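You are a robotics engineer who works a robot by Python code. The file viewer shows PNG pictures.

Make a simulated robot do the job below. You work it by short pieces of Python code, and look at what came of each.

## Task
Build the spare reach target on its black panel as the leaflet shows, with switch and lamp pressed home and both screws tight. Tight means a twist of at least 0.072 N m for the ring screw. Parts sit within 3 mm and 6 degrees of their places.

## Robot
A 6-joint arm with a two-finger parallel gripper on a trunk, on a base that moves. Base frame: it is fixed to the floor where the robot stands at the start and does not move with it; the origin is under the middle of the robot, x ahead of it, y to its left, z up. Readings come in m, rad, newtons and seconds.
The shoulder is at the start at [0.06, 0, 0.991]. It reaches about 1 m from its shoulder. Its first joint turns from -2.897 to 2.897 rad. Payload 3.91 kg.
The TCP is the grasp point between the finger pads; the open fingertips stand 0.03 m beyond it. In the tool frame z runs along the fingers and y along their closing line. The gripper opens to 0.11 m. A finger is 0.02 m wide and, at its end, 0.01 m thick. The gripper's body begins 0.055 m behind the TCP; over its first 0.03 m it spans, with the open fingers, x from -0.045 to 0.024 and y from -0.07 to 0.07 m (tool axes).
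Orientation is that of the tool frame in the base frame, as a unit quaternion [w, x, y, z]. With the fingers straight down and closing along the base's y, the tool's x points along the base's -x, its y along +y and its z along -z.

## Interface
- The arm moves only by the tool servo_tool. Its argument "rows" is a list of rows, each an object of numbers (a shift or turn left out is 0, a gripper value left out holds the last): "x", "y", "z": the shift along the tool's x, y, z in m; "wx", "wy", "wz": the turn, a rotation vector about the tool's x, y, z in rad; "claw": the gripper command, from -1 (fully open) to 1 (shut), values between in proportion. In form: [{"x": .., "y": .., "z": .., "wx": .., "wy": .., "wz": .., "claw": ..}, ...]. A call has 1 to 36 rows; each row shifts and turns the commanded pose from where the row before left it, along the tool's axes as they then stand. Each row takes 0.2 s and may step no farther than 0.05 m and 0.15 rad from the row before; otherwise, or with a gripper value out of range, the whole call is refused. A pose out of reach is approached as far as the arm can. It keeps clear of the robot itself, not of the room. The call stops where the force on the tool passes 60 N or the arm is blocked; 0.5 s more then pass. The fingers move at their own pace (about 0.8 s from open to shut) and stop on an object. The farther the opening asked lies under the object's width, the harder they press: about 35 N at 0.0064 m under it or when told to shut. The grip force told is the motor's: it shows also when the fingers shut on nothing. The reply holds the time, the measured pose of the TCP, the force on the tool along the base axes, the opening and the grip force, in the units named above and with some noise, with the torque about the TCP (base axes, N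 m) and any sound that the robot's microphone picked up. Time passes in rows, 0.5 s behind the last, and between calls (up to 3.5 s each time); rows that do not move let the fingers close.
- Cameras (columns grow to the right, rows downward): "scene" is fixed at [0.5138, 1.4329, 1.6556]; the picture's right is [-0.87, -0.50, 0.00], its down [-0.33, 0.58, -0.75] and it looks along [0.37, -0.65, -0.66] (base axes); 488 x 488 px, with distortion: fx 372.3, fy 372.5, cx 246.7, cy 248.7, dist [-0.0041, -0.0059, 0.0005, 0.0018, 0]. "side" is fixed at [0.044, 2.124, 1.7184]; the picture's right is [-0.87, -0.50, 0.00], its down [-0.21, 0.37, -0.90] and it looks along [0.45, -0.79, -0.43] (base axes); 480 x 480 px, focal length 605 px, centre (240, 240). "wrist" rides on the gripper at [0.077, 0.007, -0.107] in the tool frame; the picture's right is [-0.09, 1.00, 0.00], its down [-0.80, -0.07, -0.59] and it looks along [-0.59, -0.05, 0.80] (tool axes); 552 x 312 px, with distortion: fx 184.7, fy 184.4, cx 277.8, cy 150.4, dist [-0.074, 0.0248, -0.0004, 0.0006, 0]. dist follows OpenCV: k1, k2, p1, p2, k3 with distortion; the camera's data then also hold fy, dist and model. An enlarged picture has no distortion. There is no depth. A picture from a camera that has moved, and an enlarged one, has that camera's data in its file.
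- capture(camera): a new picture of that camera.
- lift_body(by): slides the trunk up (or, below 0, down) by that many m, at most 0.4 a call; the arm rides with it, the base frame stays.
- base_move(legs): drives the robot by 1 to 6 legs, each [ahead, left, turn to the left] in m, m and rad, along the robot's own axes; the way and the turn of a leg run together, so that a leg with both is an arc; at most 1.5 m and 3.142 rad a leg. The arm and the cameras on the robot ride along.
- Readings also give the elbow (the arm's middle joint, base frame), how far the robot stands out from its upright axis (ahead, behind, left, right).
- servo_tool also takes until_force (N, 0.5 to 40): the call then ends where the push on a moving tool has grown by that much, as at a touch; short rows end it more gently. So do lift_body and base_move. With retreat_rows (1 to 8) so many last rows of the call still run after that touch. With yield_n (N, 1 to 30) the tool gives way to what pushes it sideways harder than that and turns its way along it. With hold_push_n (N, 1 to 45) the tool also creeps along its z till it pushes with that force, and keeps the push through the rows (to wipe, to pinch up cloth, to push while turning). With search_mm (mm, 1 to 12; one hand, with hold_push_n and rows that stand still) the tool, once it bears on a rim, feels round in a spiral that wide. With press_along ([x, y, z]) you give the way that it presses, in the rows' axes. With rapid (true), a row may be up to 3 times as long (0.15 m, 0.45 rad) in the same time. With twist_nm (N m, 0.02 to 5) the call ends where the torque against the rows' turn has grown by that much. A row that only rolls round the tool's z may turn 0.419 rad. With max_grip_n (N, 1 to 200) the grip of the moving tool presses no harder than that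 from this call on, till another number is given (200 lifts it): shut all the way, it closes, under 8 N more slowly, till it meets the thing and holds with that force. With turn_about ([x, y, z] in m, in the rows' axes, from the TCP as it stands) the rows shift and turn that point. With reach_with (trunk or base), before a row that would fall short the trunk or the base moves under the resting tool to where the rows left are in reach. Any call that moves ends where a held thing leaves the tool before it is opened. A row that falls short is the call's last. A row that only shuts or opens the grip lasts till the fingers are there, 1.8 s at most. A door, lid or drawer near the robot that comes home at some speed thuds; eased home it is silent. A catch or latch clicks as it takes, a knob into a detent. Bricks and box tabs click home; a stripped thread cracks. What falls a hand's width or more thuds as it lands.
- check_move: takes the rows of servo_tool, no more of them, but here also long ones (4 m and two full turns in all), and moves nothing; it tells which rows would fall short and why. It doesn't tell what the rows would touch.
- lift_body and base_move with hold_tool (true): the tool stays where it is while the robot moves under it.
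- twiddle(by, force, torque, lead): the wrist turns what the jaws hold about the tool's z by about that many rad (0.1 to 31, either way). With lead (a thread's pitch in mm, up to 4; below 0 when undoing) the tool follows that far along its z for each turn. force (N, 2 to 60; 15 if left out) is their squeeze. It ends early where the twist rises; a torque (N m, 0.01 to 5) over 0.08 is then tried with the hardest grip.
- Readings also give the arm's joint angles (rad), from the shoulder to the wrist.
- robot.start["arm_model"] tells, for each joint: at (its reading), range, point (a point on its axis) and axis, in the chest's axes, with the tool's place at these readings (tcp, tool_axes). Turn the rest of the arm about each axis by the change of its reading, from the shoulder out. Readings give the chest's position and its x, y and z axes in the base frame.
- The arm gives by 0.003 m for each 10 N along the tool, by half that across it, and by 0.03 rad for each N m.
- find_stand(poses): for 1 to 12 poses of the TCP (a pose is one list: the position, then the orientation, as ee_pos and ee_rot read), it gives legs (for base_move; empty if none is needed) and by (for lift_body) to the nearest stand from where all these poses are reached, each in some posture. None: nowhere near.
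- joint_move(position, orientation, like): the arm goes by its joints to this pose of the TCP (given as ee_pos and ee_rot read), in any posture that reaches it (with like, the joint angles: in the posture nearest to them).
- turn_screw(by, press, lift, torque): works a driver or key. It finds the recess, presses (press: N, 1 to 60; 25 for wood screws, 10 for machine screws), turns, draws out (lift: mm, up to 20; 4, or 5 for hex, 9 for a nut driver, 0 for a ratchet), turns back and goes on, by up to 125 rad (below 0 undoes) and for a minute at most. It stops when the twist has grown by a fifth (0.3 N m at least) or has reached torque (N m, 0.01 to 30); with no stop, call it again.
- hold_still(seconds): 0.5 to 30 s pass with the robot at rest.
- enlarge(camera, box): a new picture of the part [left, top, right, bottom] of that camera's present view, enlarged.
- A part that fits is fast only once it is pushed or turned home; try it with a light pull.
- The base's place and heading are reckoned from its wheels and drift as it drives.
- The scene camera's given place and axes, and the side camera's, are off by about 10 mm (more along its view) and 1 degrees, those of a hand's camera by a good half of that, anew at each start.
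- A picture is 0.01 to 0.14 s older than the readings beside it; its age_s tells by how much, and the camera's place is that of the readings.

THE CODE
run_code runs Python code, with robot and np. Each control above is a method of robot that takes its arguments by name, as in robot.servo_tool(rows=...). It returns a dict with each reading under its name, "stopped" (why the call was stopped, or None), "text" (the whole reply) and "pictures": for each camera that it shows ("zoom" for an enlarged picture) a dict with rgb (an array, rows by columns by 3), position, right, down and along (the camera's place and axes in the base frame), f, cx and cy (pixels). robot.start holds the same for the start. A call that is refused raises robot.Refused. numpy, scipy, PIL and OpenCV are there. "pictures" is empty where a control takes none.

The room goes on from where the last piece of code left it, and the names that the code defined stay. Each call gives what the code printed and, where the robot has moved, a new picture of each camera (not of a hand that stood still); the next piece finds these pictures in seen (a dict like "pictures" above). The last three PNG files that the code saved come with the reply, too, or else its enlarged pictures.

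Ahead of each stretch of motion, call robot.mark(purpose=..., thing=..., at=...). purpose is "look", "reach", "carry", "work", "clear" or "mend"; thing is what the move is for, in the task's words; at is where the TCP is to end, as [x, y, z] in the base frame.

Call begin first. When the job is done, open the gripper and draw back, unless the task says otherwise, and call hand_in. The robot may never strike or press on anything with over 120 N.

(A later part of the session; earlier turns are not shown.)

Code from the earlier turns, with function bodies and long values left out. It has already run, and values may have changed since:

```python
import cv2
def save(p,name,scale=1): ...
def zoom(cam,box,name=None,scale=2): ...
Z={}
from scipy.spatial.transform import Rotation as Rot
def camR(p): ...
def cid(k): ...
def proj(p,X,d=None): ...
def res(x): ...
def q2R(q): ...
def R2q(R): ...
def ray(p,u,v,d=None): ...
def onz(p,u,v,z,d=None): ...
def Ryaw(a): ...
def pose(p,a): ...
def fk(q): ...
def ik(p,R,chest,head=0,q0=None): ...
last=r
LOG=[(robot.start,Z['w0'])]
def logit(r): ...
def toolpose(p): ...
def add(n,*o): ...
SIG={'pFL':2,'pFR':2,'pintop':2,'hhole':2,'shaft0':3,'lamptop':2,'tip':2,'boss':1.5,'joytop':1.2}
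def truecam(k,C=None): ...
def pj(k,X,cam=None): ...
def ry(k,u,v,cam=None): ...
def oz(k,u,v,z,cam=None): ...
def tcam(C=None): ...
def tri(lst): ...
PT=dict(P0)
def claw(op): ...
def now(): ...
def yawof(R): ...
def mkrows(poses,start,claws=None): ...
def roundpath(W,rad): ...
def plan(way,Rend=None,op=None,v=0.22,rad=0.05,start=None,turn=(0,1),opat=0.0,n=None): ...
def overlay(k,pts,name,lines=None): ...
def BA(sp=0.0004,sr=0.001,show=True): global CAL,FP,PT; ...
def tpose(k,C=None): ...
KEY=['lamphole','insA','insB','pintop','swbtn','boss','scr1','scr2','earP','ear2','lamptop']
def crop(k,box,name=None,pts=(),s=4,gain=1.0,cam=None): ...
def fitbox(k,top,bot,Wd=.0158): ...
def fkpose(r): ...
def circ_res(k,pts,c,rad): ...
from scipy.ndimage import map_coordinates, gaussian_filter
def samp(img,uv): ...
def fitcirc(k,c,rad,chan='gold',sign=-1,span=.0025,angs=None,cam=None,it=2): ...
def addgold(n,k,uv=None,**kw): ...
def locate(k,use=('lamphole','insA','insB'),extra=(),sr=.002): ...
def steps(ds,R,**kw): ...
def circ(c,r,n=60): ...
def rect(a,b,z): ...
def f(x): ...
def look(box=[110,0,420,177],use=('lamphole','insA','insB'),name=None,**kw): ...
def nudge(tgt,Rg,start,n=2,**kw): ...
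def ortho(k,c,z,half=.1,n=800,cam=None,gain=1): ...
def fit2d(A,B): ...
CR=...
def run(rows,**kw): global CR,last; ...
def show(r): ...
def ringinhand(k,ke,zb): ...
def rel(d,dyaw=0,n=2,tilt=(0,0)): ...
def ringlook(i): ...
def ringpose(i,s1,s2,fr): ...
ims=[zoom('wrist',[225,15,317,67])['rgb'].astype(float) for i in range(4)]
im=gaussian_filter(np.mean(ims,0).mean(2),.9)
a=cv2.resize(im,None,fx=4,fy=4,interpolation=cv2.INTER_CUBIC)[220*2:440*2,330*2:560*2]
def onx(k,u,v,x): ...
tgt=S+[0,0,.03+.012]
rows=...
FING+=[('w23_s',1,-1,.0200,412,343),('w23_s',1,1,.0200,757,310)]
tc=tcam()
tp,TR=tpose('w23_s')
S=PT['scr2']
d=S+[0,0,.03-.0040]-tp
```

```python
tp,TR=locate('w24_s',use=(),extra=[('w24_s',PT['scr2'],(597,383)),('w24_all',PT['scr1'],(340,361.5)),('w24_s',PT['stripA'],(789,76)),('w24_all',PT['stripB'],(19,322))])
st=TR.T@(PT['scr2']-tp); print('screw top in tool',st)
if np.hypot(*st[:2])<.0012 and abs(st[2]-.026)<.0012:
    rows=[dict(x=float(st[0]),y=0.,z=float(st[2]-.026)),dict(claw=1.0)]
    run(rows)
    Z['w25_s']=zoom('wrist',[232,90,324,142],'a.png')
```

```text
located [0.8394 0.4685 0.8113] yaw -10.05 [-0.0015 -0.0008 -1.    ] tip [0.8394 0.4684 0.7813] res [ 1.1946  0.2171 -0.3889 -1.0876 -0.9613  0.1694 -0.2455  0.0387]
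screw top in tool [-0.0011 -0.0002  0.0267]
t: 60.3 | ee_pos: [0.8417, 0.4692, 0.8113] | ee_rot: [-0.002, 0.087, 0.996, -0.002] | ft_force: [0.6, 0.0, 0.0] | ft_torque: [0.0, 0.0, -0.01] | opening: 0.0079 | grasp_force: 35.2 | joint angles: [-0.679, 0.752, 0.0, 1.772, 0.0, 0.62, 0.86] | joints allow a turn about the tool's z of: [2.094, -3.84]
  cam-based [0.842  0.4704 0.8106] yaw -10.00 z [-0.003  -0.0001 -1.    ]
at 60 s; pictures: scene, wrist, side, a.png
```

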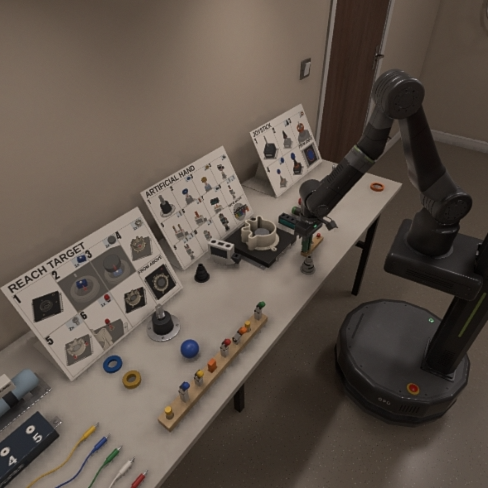

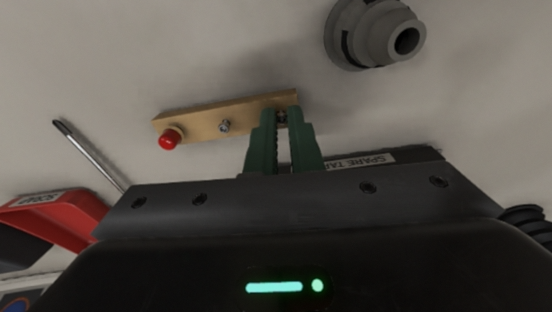

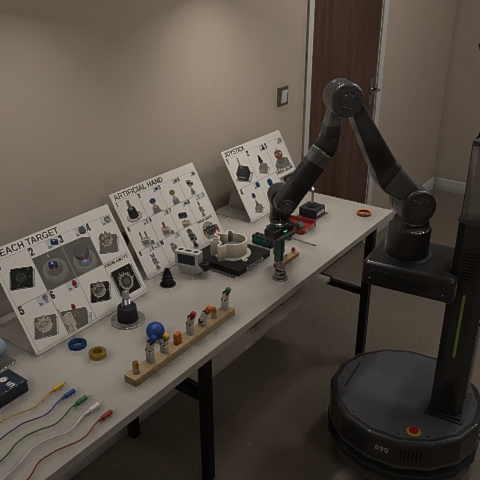

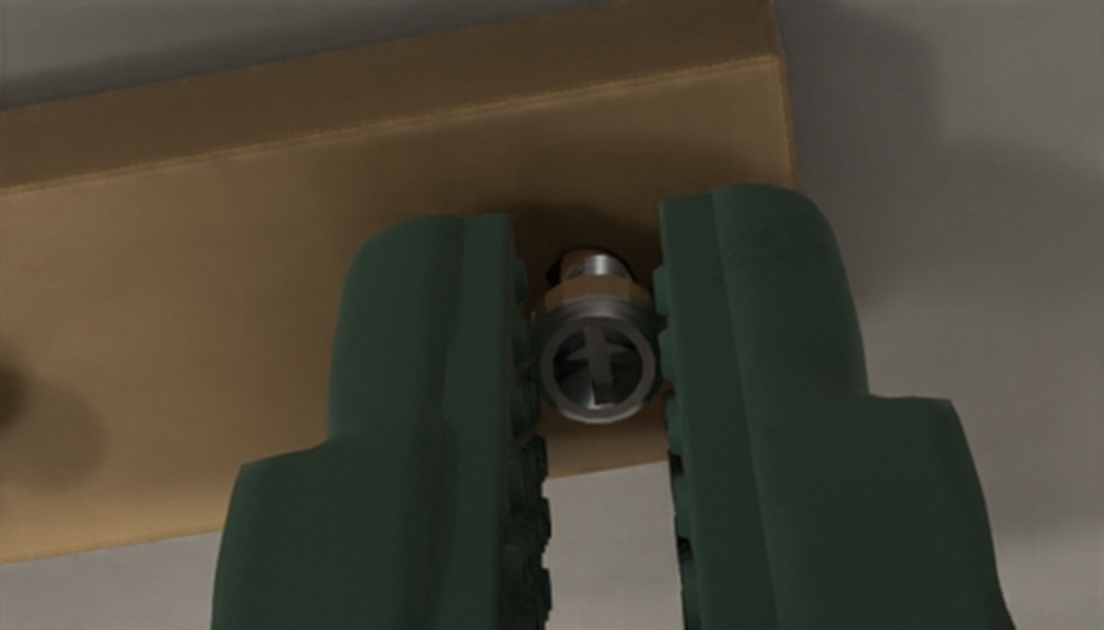

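```python
CEN=np.array([1.0047,.5020,.7849]); ZP=.7849
B=PT['insB']; tgt=np.array([B[0],B[1],.841]); p0=np.array([.8406,.4685,.8106])
robot.mark(purpose='carry',thing='screw',at=[float(B[0]),float(B[1]),.826])
rows=plan([p0+[0,0,.045],tgt+[-.01,-.002,.015],tgt],Ryaw(np.radians(15)),rad=.025,start=(p0,CR),turn=(.15,.95),v=.14)
run(rows)
Z['w26_s']=zoom('wrist',[232,80,324,132],'a.png'); Z['w26_all']=zoom('wrist',[130,20,430,190]); Z['sc_s26']=zoom('scene',[230,205,310,285]); Z['sd_s26']=zoom('side',[205,215,285,295])
def both(i,X,name,pts=(),h=55,s=5,gain=1.5,tag='s'):
    ims=[]
    for c in('sc','sd'):
        k='%s_%s%d'%(c,tag,i); u=pj(k,X).astype(int); ims.append(crop(k,[u[0]-h,u[1]-h,u[0]+h,u[1]+h],None,pts,s=s,gain=gain)); print(k,'origin',u-h)
    save(np.hstack(ims),name)
both(26,B+[0,0,.017],'b.png',[B+[0,0,z] for z in(.0065,.0115,.0165,.0215,.0265)])
save(Z['w26_all'],'c.png',2)
```

```text
t: 62.5 | ee_pos: [0.9367, 0.537, 0.8418] | ee_rot: [0.002, -0.134, 0.991, -0.002] | ft_force: [-0.5, -0.6, 0.6] | ft_torque: [0.03, 0.02, -0.02] | opening: 0.0079 | grasp_force: 35.4 | joint angles: [-0.663, 0.853, 0.0, 1.396, -0.005, 0.888, 0.407] | joints allow a turn about the tool's z of: [2.618, -3.316]
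  cam-based [0.9351 0.5356 0.8398] yaw 15.36 z [ 0.0013 -0.0022 -1.    ]
sc_s26 origin [483 453]
sd_s26 origin [423 445]
at 63 s; pictures: scene, wrist, side, a.png, b.png, c.png
```

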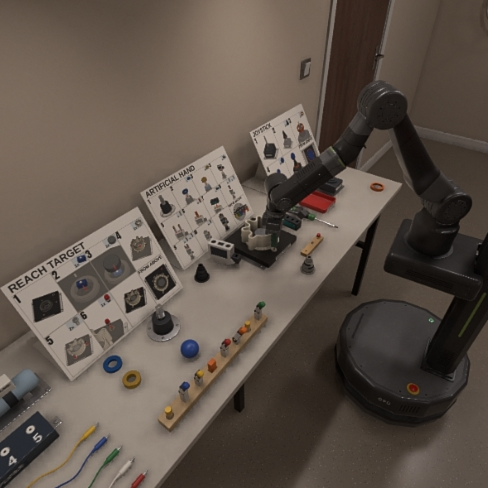

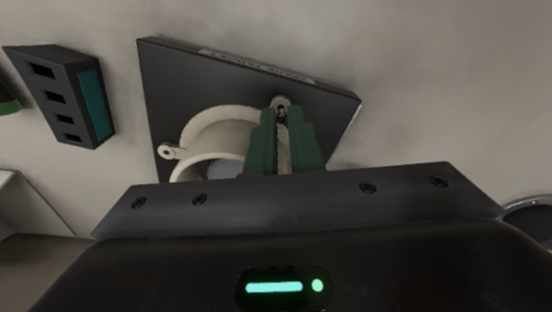

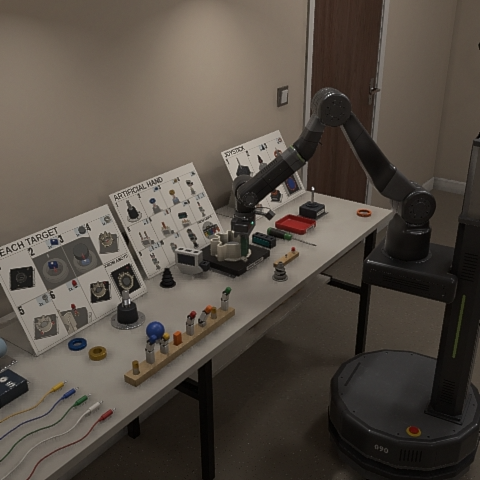

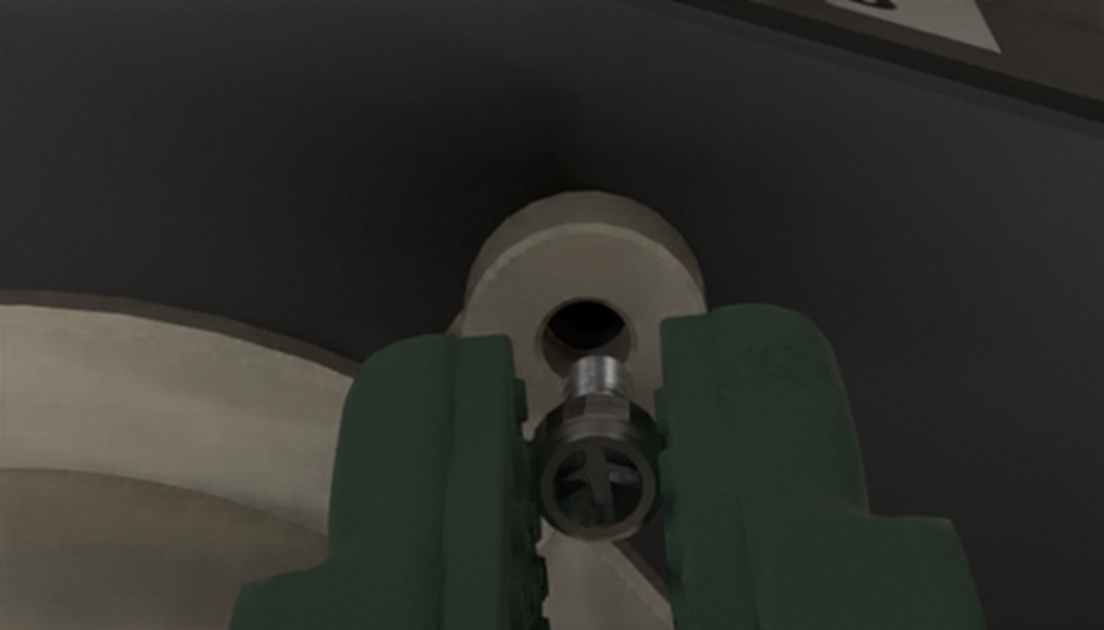

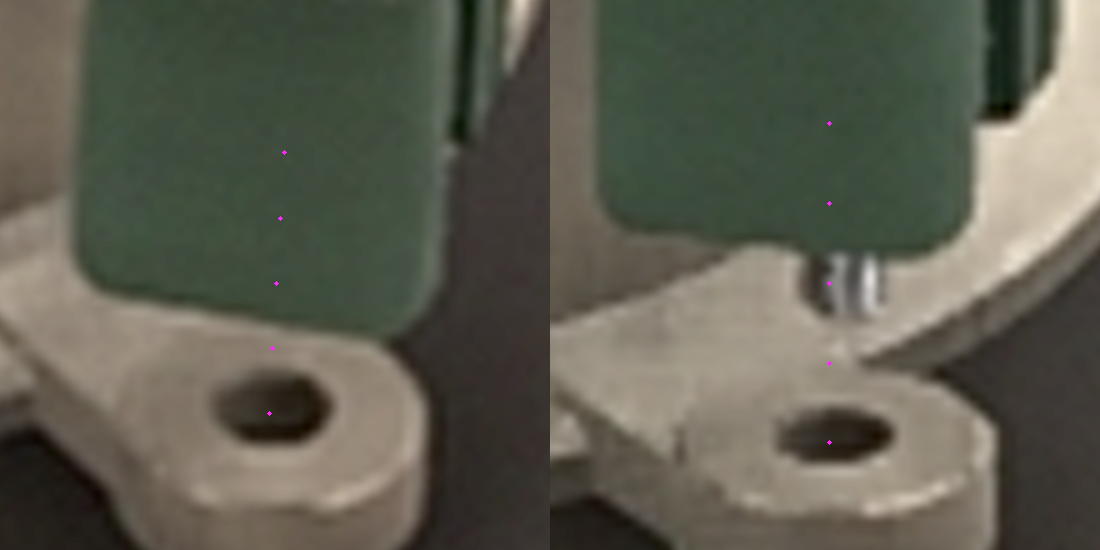

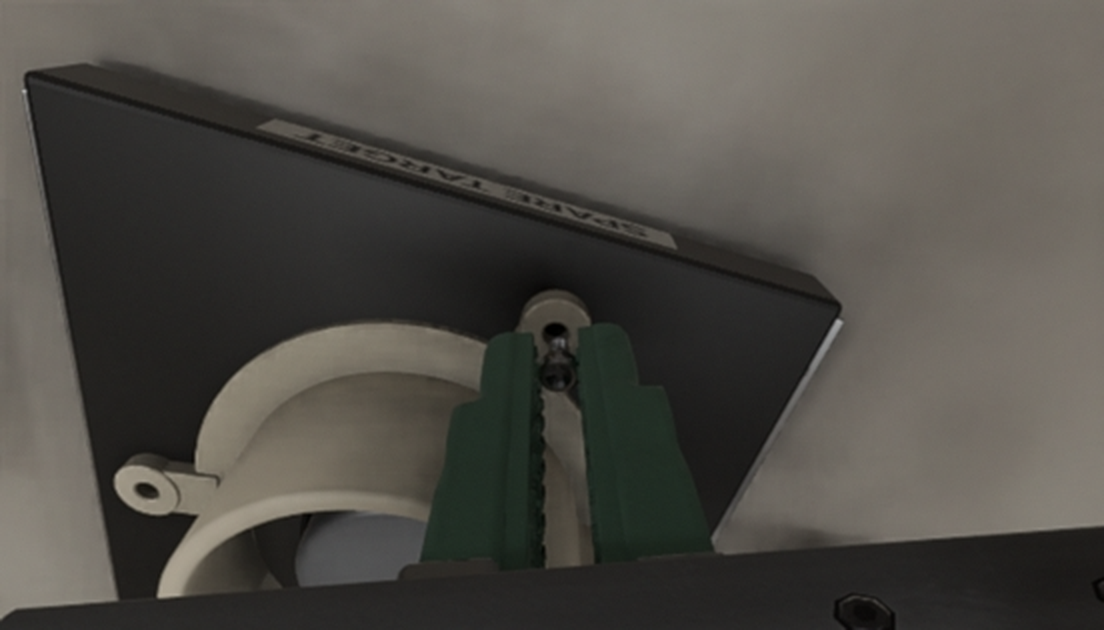

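```python
ZE=ZP+.0066
print('ear by fixed',oz('sc_s26',483+274/5,453+406/5,ZE),oz('sd_s26',423+(835-550)/5,445+436/5,ZE))
EB=np.array([.9361,.5346,ZE])
tp,TR=locate('w26_s',use=(),extra=[('w26_all',PT['pFR'],(25,77)),('w26_all',PT['pFL'],(842,307)),('w26_s',EB,(586,341))])
print(fitcirc('w26_s',EB-[0,0,.0003],.0032,'lum',1,.001,angs=range(100,290,3),it=3))
print('ear A',oz('w26_all',147,490,ZE),PT['insA'])
tip=tri([('w26_s',599,387),('sd_s26',481.6,505.6)]); print('tip',tip,'in tool',TR.T@(tip-tp),'head in tool',oz('w26_s',598,487,.026,tc))
print('need',PT['insB']-tip)
crop('w26_s',[500,270,700,450],'a.png',list(circ(tip,.0024,24))+list(circ(EB,.0036,24))+list(circ(PT['insB'],.0034,24)),s=5,gain=2);
```

```text
ear by fixed [0.9364 0.5345 0.7915] [0.9364 0.5344 0.7915]
located [0.9362 0.5353 0.8403] yaw 15.21 [ 0.0015 -0.0044 -1.    ] tip [0.9363 0.5352 0.8103] res [-0.2806 -0.9283 -1.6938 -0.7506  0.5613  0.5998]
(array([0.9363, 0.5346, 0.7912]), np.float64(0.0031783349133637636), 3.912118639476359e-05, 64)
ear A [1.0033 0.4256 0.7915] [1.0036 0.426  0.7849]
tip [0.9354 0.5352 0.8004] in tool [0.0008 0.0004 0.0399] head in tool [ 0.0004 -0.      0.026 ]
need [ 0.0009 -0.0001 -0.0156]
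at 63 s; pictures: a.png
```

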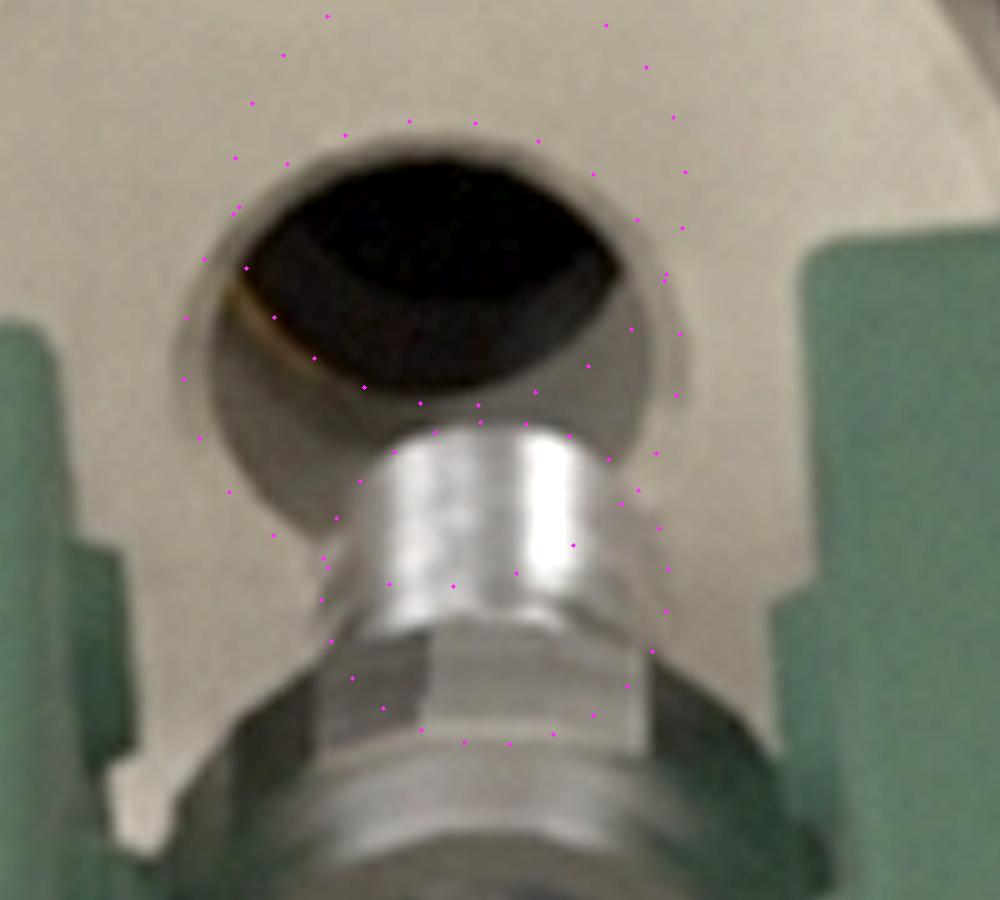

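```python
run(rel([.0008,-.0003,-.0065],0,2))
def shots(i,c=None):
    Z['w%d_s'%i]=zoom('wrist',[232,80,324,132]); Z['w%d_all'%i]=zoom('wrist',[120,20,440,200]); Z['sc_s%d'%i]=zoom('scene',[230,205,310,285]); Z['sd_s%d'%i]=zoom('side',[205,215,285,295])
shots(27); crop('w27_s',[450,220,750,560],'a.png',s=3,gain=2); save(Z['w27_all'],'c.png',2)
both(27,B+[0,0,.012],'b.png',[B+[0,0,z] for z in(.0065,.0115,.0165,.0215,.0265)])
for z in(.0418,.0423,.0428): print(fitcirc('w27_s',[.0005,0,z],.0085,'lum',-1,.002,angs=range(-60,60,2),it=3,cam=tc))
print('before',fitcirc('w26_s',[0,-.0006,.0488],.0085,'lum',-1,.002,angs=range(-60,60,2),it=3,cam=tc),TR.T@(np.array([.9363,.5346,ZE])-tp))
```

```text
t: 63.4 | ee_pos: [0.9377, 0.5357, 0.8349] | ee_rot: [0.001, -0.134, 0.991, -0.001] | ft_force: [-0.4, -0.4, 0.9] | ft_torque: [0.0, 0.03, -0.01] | opening: 0.0079 | grasp_force: 35.9 | joint angles: [-0.663, 0.866, 0.0, 1.395, -0.005, 0.876, 0.407] | joints allow a turn about the tool's z of: [2.618, -3.316]
  cam-based [0.9375 0.5371 0.835 ] yaw 15.35 z [ 0.0037 -0.0019 -1.    ]
sc_s27 origin [482 466]
sd_s27 origin [423 461]
(array([ 0.0015, -0.0007,  0.0418]), np.float64(0.009332040915427008), 4.953581020830395e-05, 60)
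(array([ 0.0013, -0.0008,  0.0423]), np.float64(0.009384017220084436), 5.00209576296904e-05, 60)
(array([ 0.001 , -0.0008,  0.0428]), np.float64(0.009456424062752739), 5.860852131727833e-05, 60)
before (array([ 0.0001, -0.0004,  0.0488]), np.float64(0.009039083875092328), 1.712465057973102e-05, 60) [ 0.0001 -0.0005  0.0488]
at 63 s; pictures: scene, wrist, side, a.png, c.png, b.png
```

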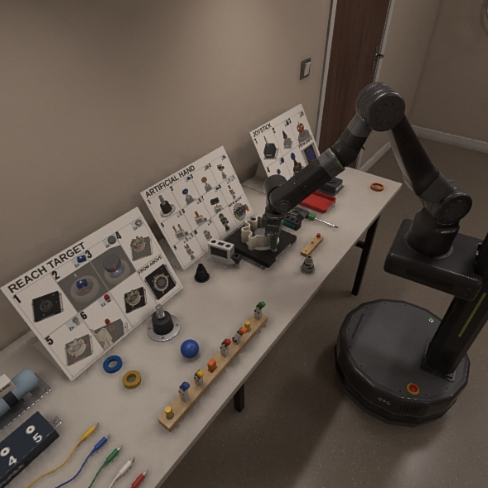

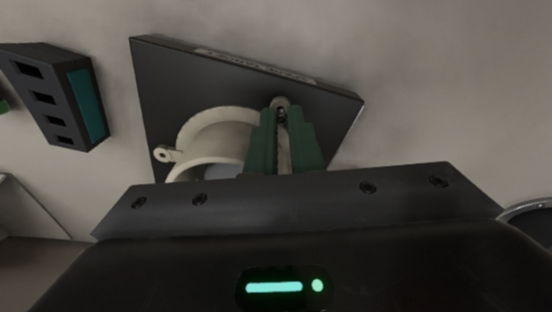

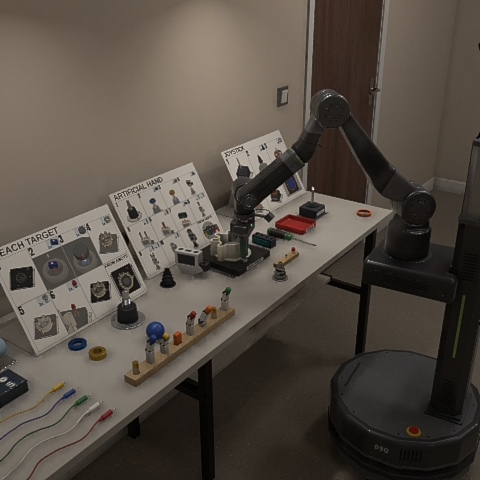

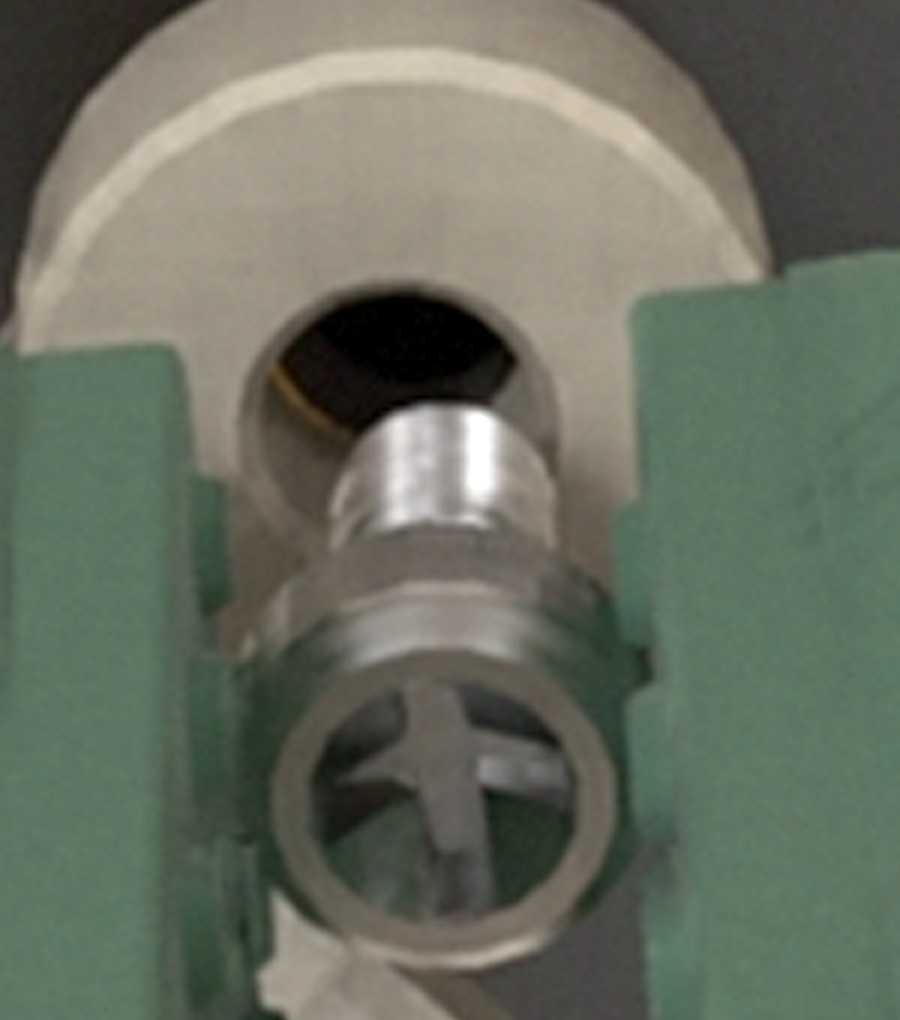

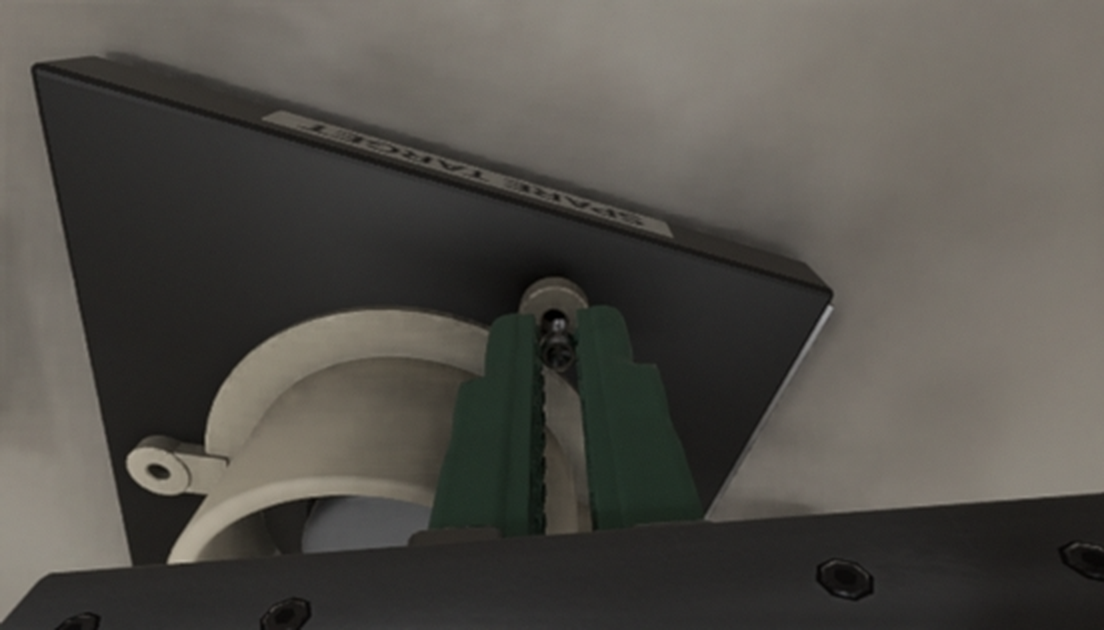

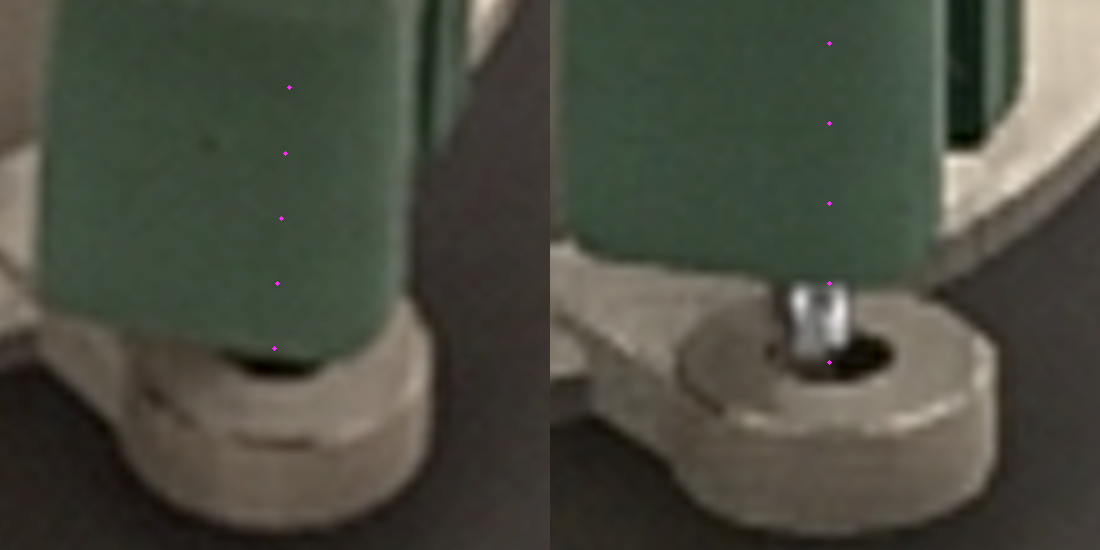

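```python
run([dict(x=.0010,y=-.0007,z=.0005),{}])
shots(28); crop('w28_s',[450,220,750,560],'a.png',s=3,gain=2)
both(28,B+[0,0,.012],'b.png',[B+[0,0,z] for z in(.0065,.0115,.0165,.0215,.0265)])
```

```text
t: 63.8 | ee_pos: [0.9379, 0.5345, 0.8348] | ee_rot: [0.002, -0.134, 0.991, -0.002] | ft_force: [-0.1, 0.2, -0.3] | ft_torque: [0.02, 0.02, 0.01] | opening: 0.0079 | grasp_force: 34.8 | joint angles: [-0.661, 0.864, 0.0, 1.398, -0.005, 0.876, 0.405] | joints allow a turn about the tool's z of: [2.618, -3.316]
  cam-based [0.9363 0.5343 0.8341] yaw 15.19 z [ 0.0026 -0.0012 -1.    ]
sc_s28 origin [482 466]
sd_s28 origin [423 461]
at 64 s; pictures: scene, wrist, side, a.png, b.png
```

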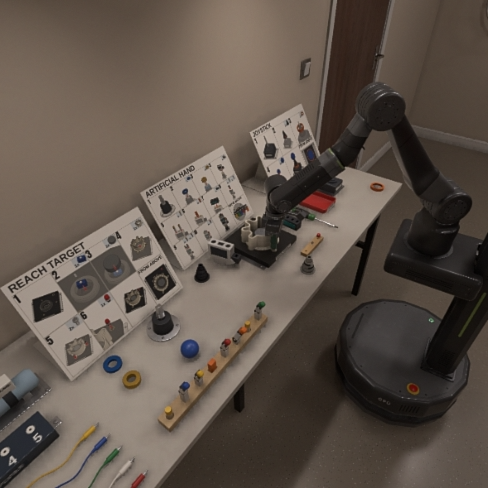

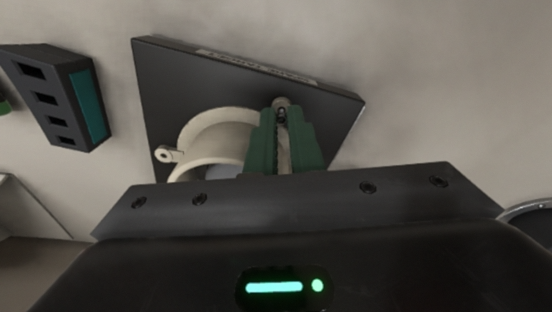

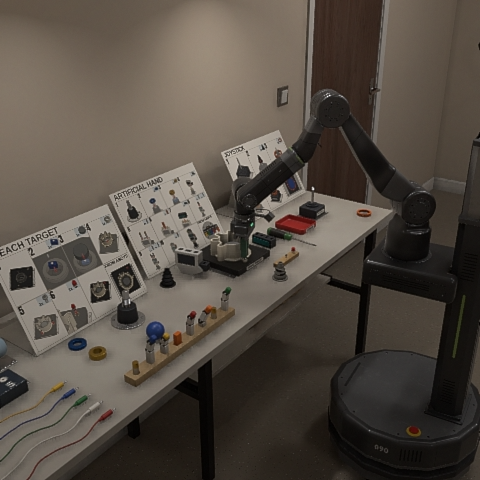

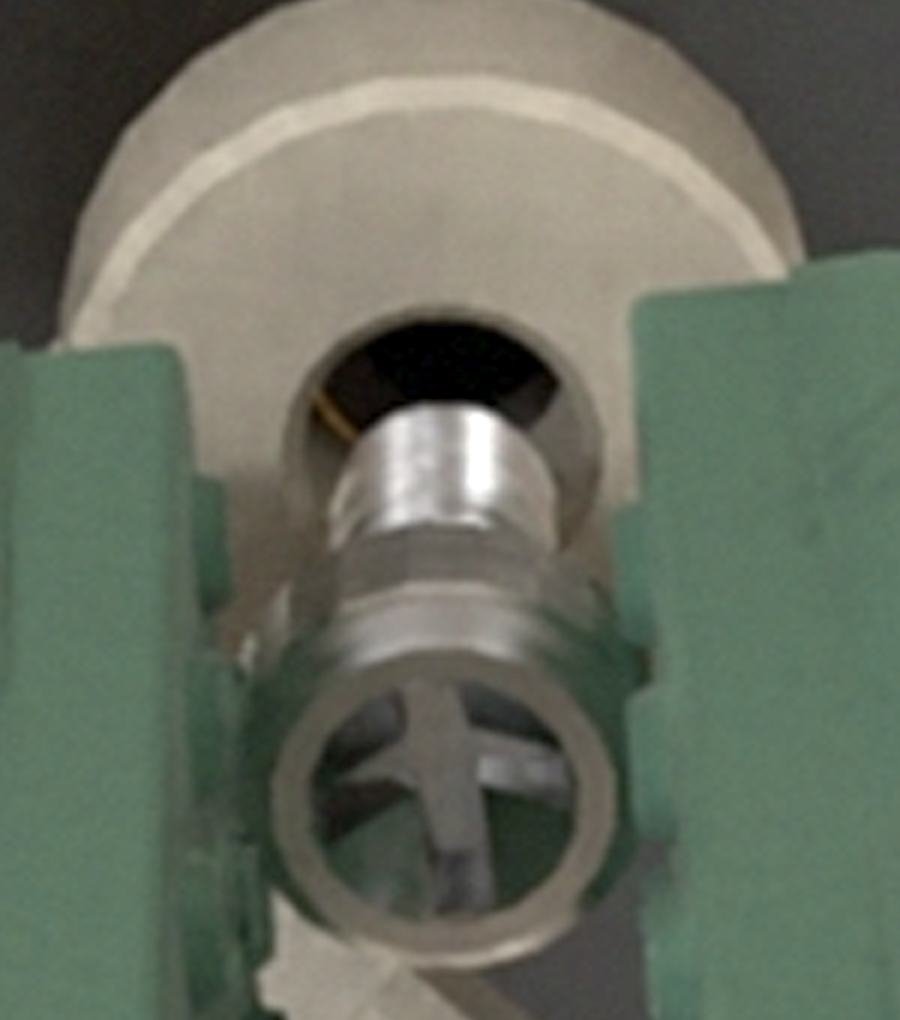

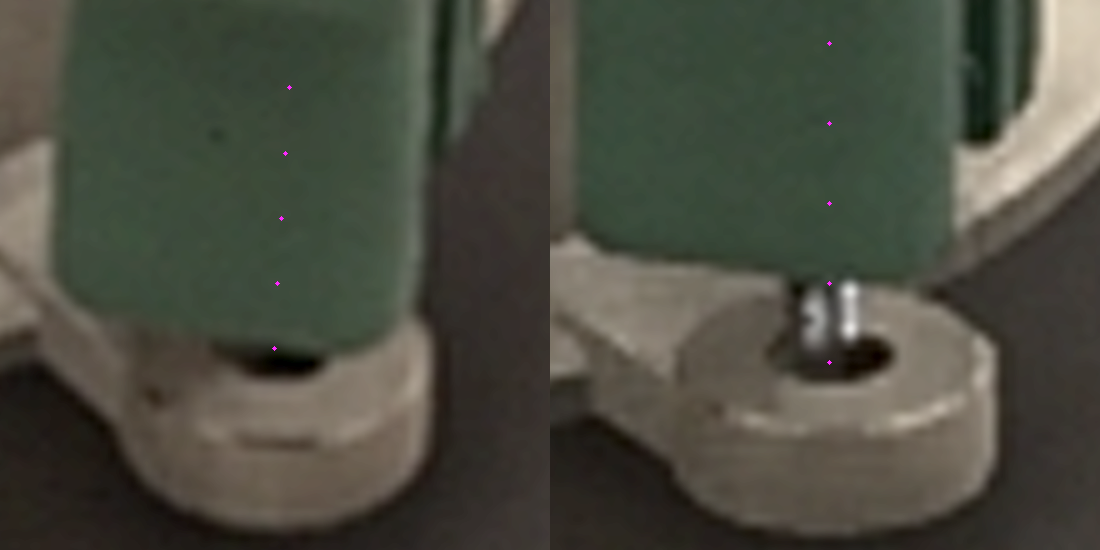

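```python
run([dict(x=.0002,z=.002)]+[dict(z=.002)]*3+[dict(z=.001)]*6,until_force=3)
shots(29); crop('w29_s',[450,220,750,560],'a.png',s=3,gain=2); save(Z['w29_all'],'c.png',2)
both(29,B+[0,0,.012],'b.png',[B+[0,0,z] for z in(.0065,.0115,.0165,.0215,.0265)])
```

```text
t: 65.5 | ee_pos: [0.9374, 0.5352, 0.8253] | ee_rot: [0.001, -0.134, 0.991, -0.001] | ft_force: [0.2, 3.9, -0.7] | ft_torque: [0.02, -0.03, -0.01] | opening: 0.008 | grasp_force: 35.4 | joint angles: [-0.663, 0.88, 0.0, 1.4, -0.003, 0.857, 0.405] | joints allow a turn about the tool's z of: [2.618, -3.316] | stopped in row 6: the force on the tool changed by as much as was asked; the commanded pose now lies on the row's line, as far along as the tool got
  cam-based [0.9366 0.5344 0.8251] yaw 15.27 z [ 0.0025 -0.0009 -1.    ]
sc_s29 origin [482 466]
sd_s29 origin [423 461]
at 66 s; pictures: scene, wrist, side, a.png, c.png, b.png
```

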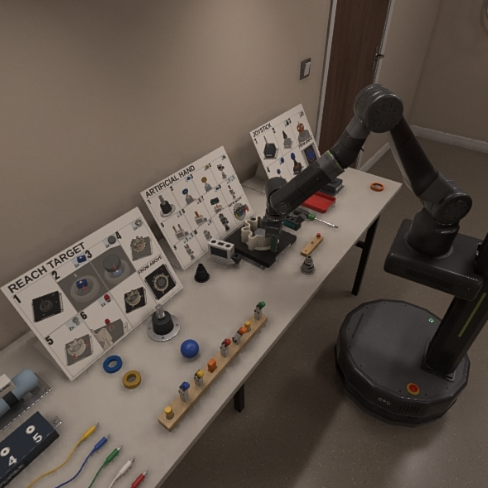

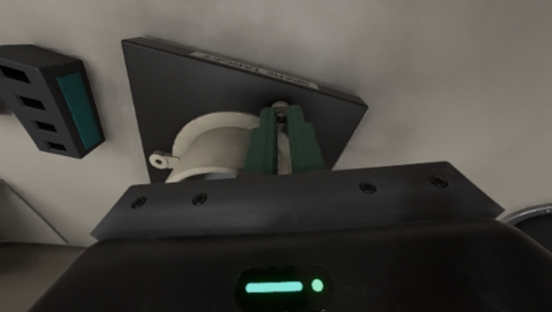

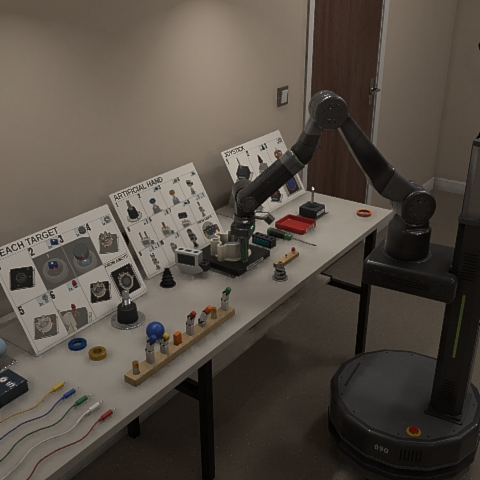

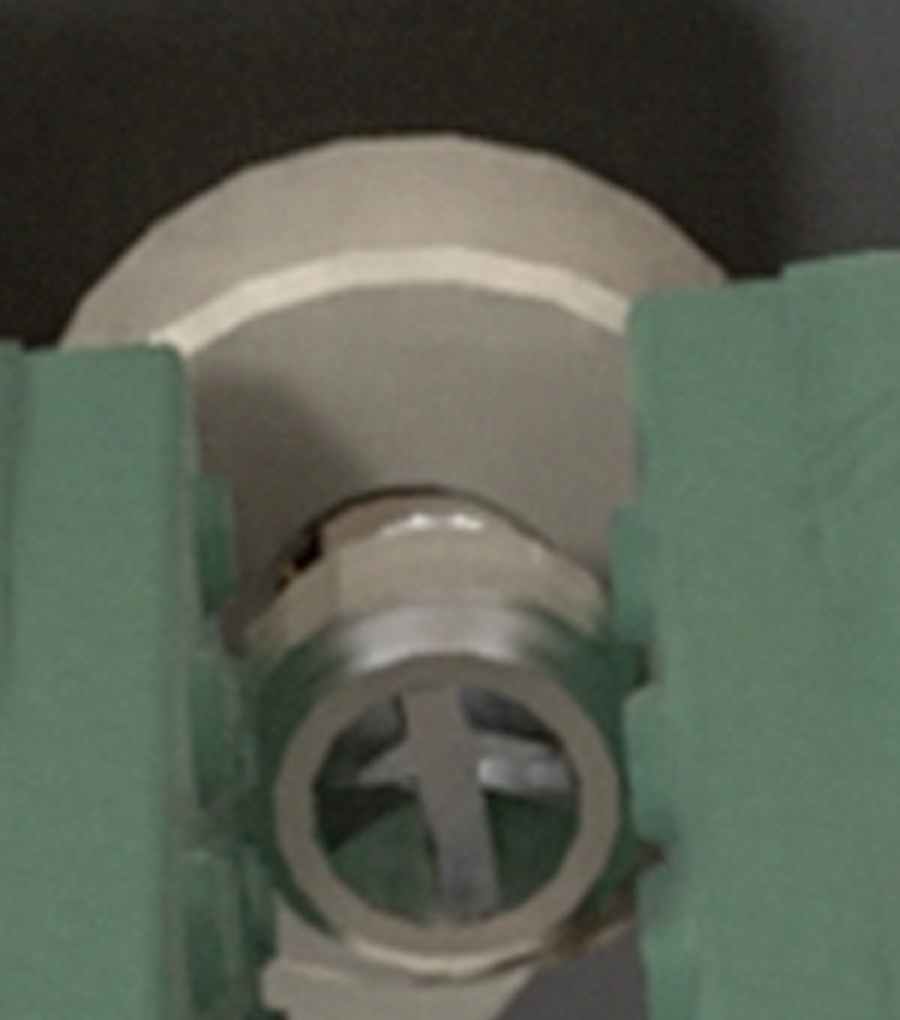

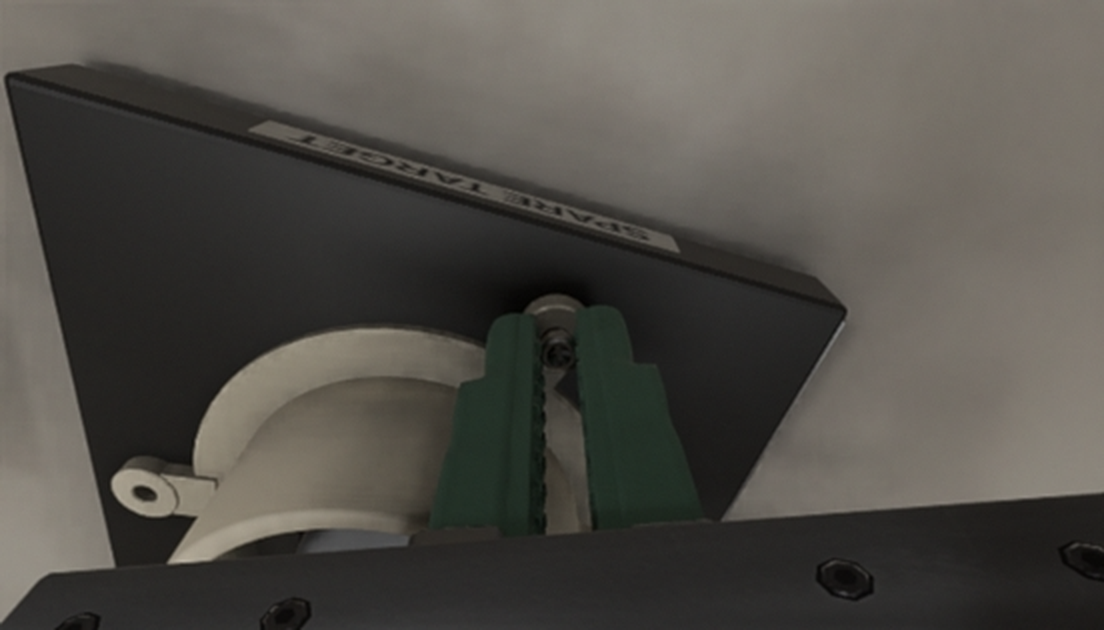

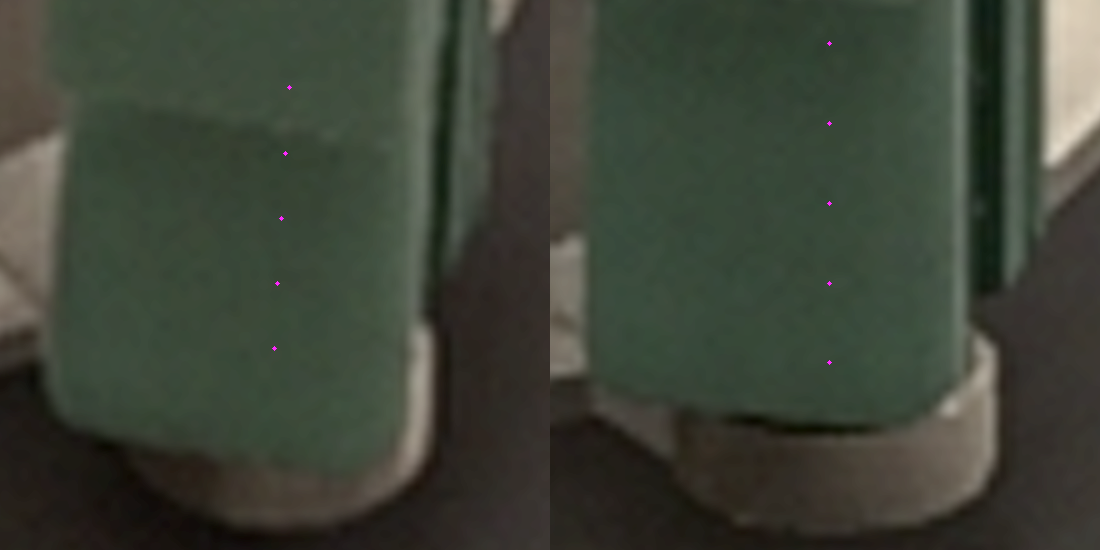

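```python
robot.mark(purpose='work',thing='screw',at=[float(B[0]),float(B[1]),.8218])
run(rel([0,.0005,-.0002],0,1)+[{},{}])
def tw(**kw):
    global last
    r=robot.twiddle(**kw); last=r; logit(r); show(r); p,R=toolpose(LOG[-1][1]); print('  cam-based',p,'yaw %.2f'%yawof(R),'z',R[:,2]); return r
r=tw(by=3.0,force=15,torque=.08,lead=.8)
shots(30); crop('w30_s',[400,220,800,560],'a.png',s=3,gain=2); save(Z['sc_s30'],'b.png',2)
```

```text
t: 66.2 | ee_pos: [0.9374, 0.5352, 0.8253] | ee_rot: [0.001, -0.134, 0.991, -0.001] | ft_force: [-0.5, 1.9, -1.1] | mean force: [-0.6, 3.08, -0.8] | ft_torque: [0.09, 0.0, -0.01] | opening: 0.008 | grasp_force: 34.9 | joint angles: [-0.663, 0.88, 0.0, 1.401, -0.003, 0.857, 0.405] | joints allow a turn about the tool's z of: [2.618, -3.316]
  cam-based [0.9366 0.5344 0.8251] yaw 15.26 z [ 0.0025 -0.0007 -1.    ]
t: 76.4 | ee_pos: [0.9347, 0.5338, 0.8261] | ee_rot: [-0.001, 0.317, 0.948, -0.003] | ft_force: [-0.7, -0.4, 0.1] | mean force: [-0.16, -0.3, 0.29] | ft_torque: [-0.01, 0.04, 0.01] | opening: 0.0158 | grasp_force: 0.0 | joint angles: [-0.663, 0.881, 0.0, 1.398, -0.002, 0.867, 1.316] | fingers rolled: 3.002 | strokes: 3
  cam-based [0.9344 0.5348 0.824 ] yaw -36.94 z [-0.0037 -0.0059 -1.    ]
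at 76 s; pictures: scene, wrist, side, a.png, b.png
```

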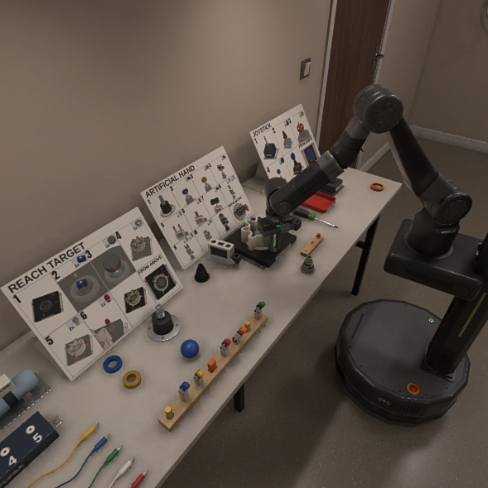

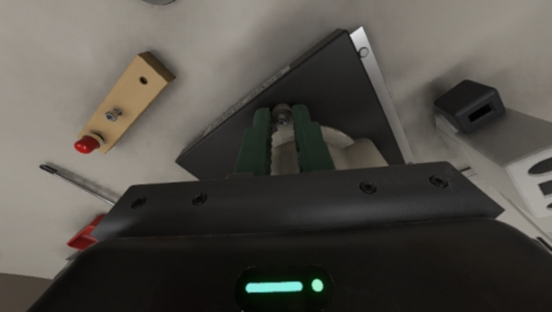

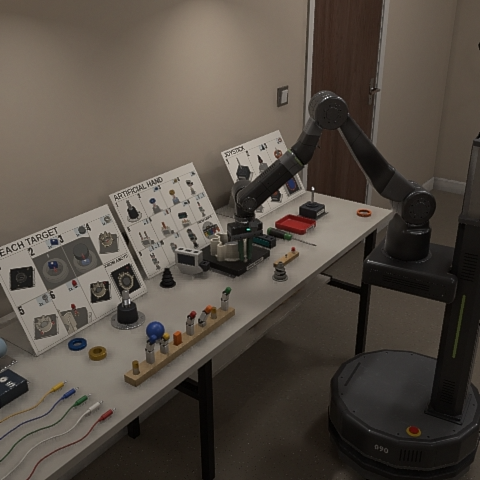

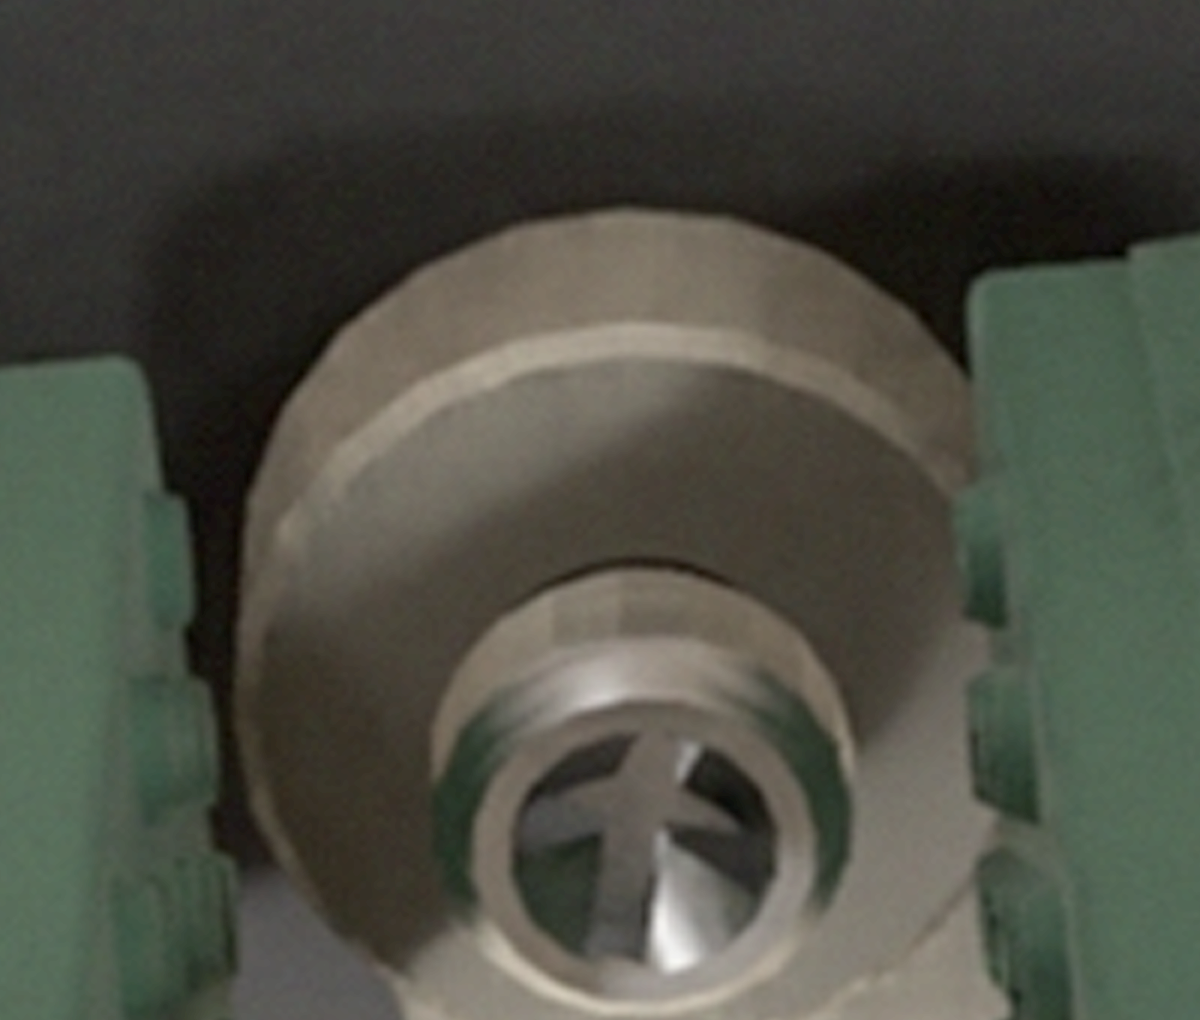

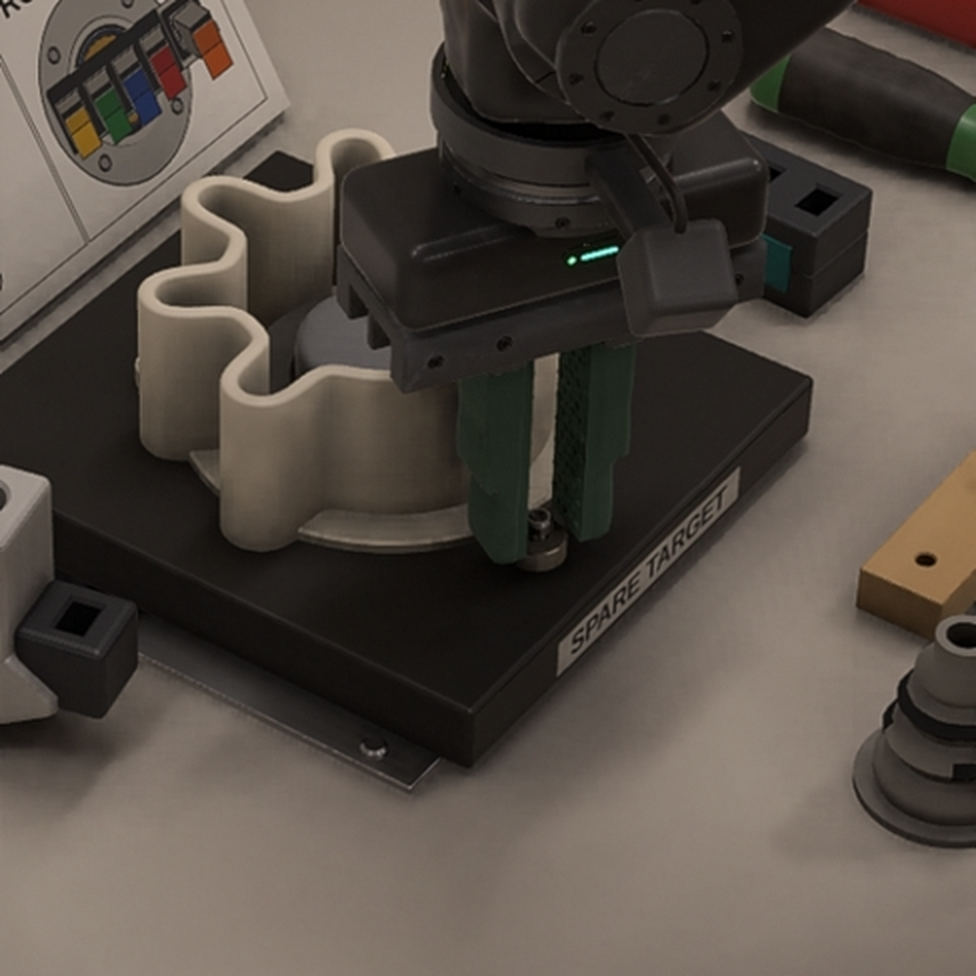

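```python
def syncyaw():
    global CR
    CR=Rot.from_euler('z',np.radians(yawof(toolpose(LOG[-1][1])[1])-yawof(CR))).as_matrix()@CR
syncyaw(); print(CR[:,2],yawof(CR))
both(30,B+[0,0,.010],'b.png',[B+[0,0,z] for z in(.0066,.0106,.0126,.0146)],h=35,s=8,gain=2)
for z in(.025,.026,.027): print(oz('w30_s',614.3,504.3,z,tc),fitcirc('w30_s',oz('w30_s',614.3,504.3,z,tc),.0029,'lum',1,.0005,it=2,cam=tc)[1],fitcirc('w29_s',oz('w29_s',599,489,z,tc),.0029,'lum',1,.0005,it=2,cam=tc)[:2])
```

```text
[ 0.  0. -1.] -36.93915397111665
sc_s30 origin [502 491]
sd_s30 origin [443 487]
[-0.0004  0.0009  0.025 ] 0.0028405446050028685 (array([0.0008, 0.    , 0.025 ]), np.float64(0.0028630484344261734))
[-0.0009  0.0009  0.026 ] 0.0028632204719148285 (array([0.0003, 0.    , 0.026 ]), np.float64(0.002885402774603226))
[-0.0015  0.0009  0.027 ] 0.0028856734187207266 (array([-0.0002, -0.    ,  0.027 ]), np.float64(0.002908438049909771))
at 76 s; pictures: b.png
```

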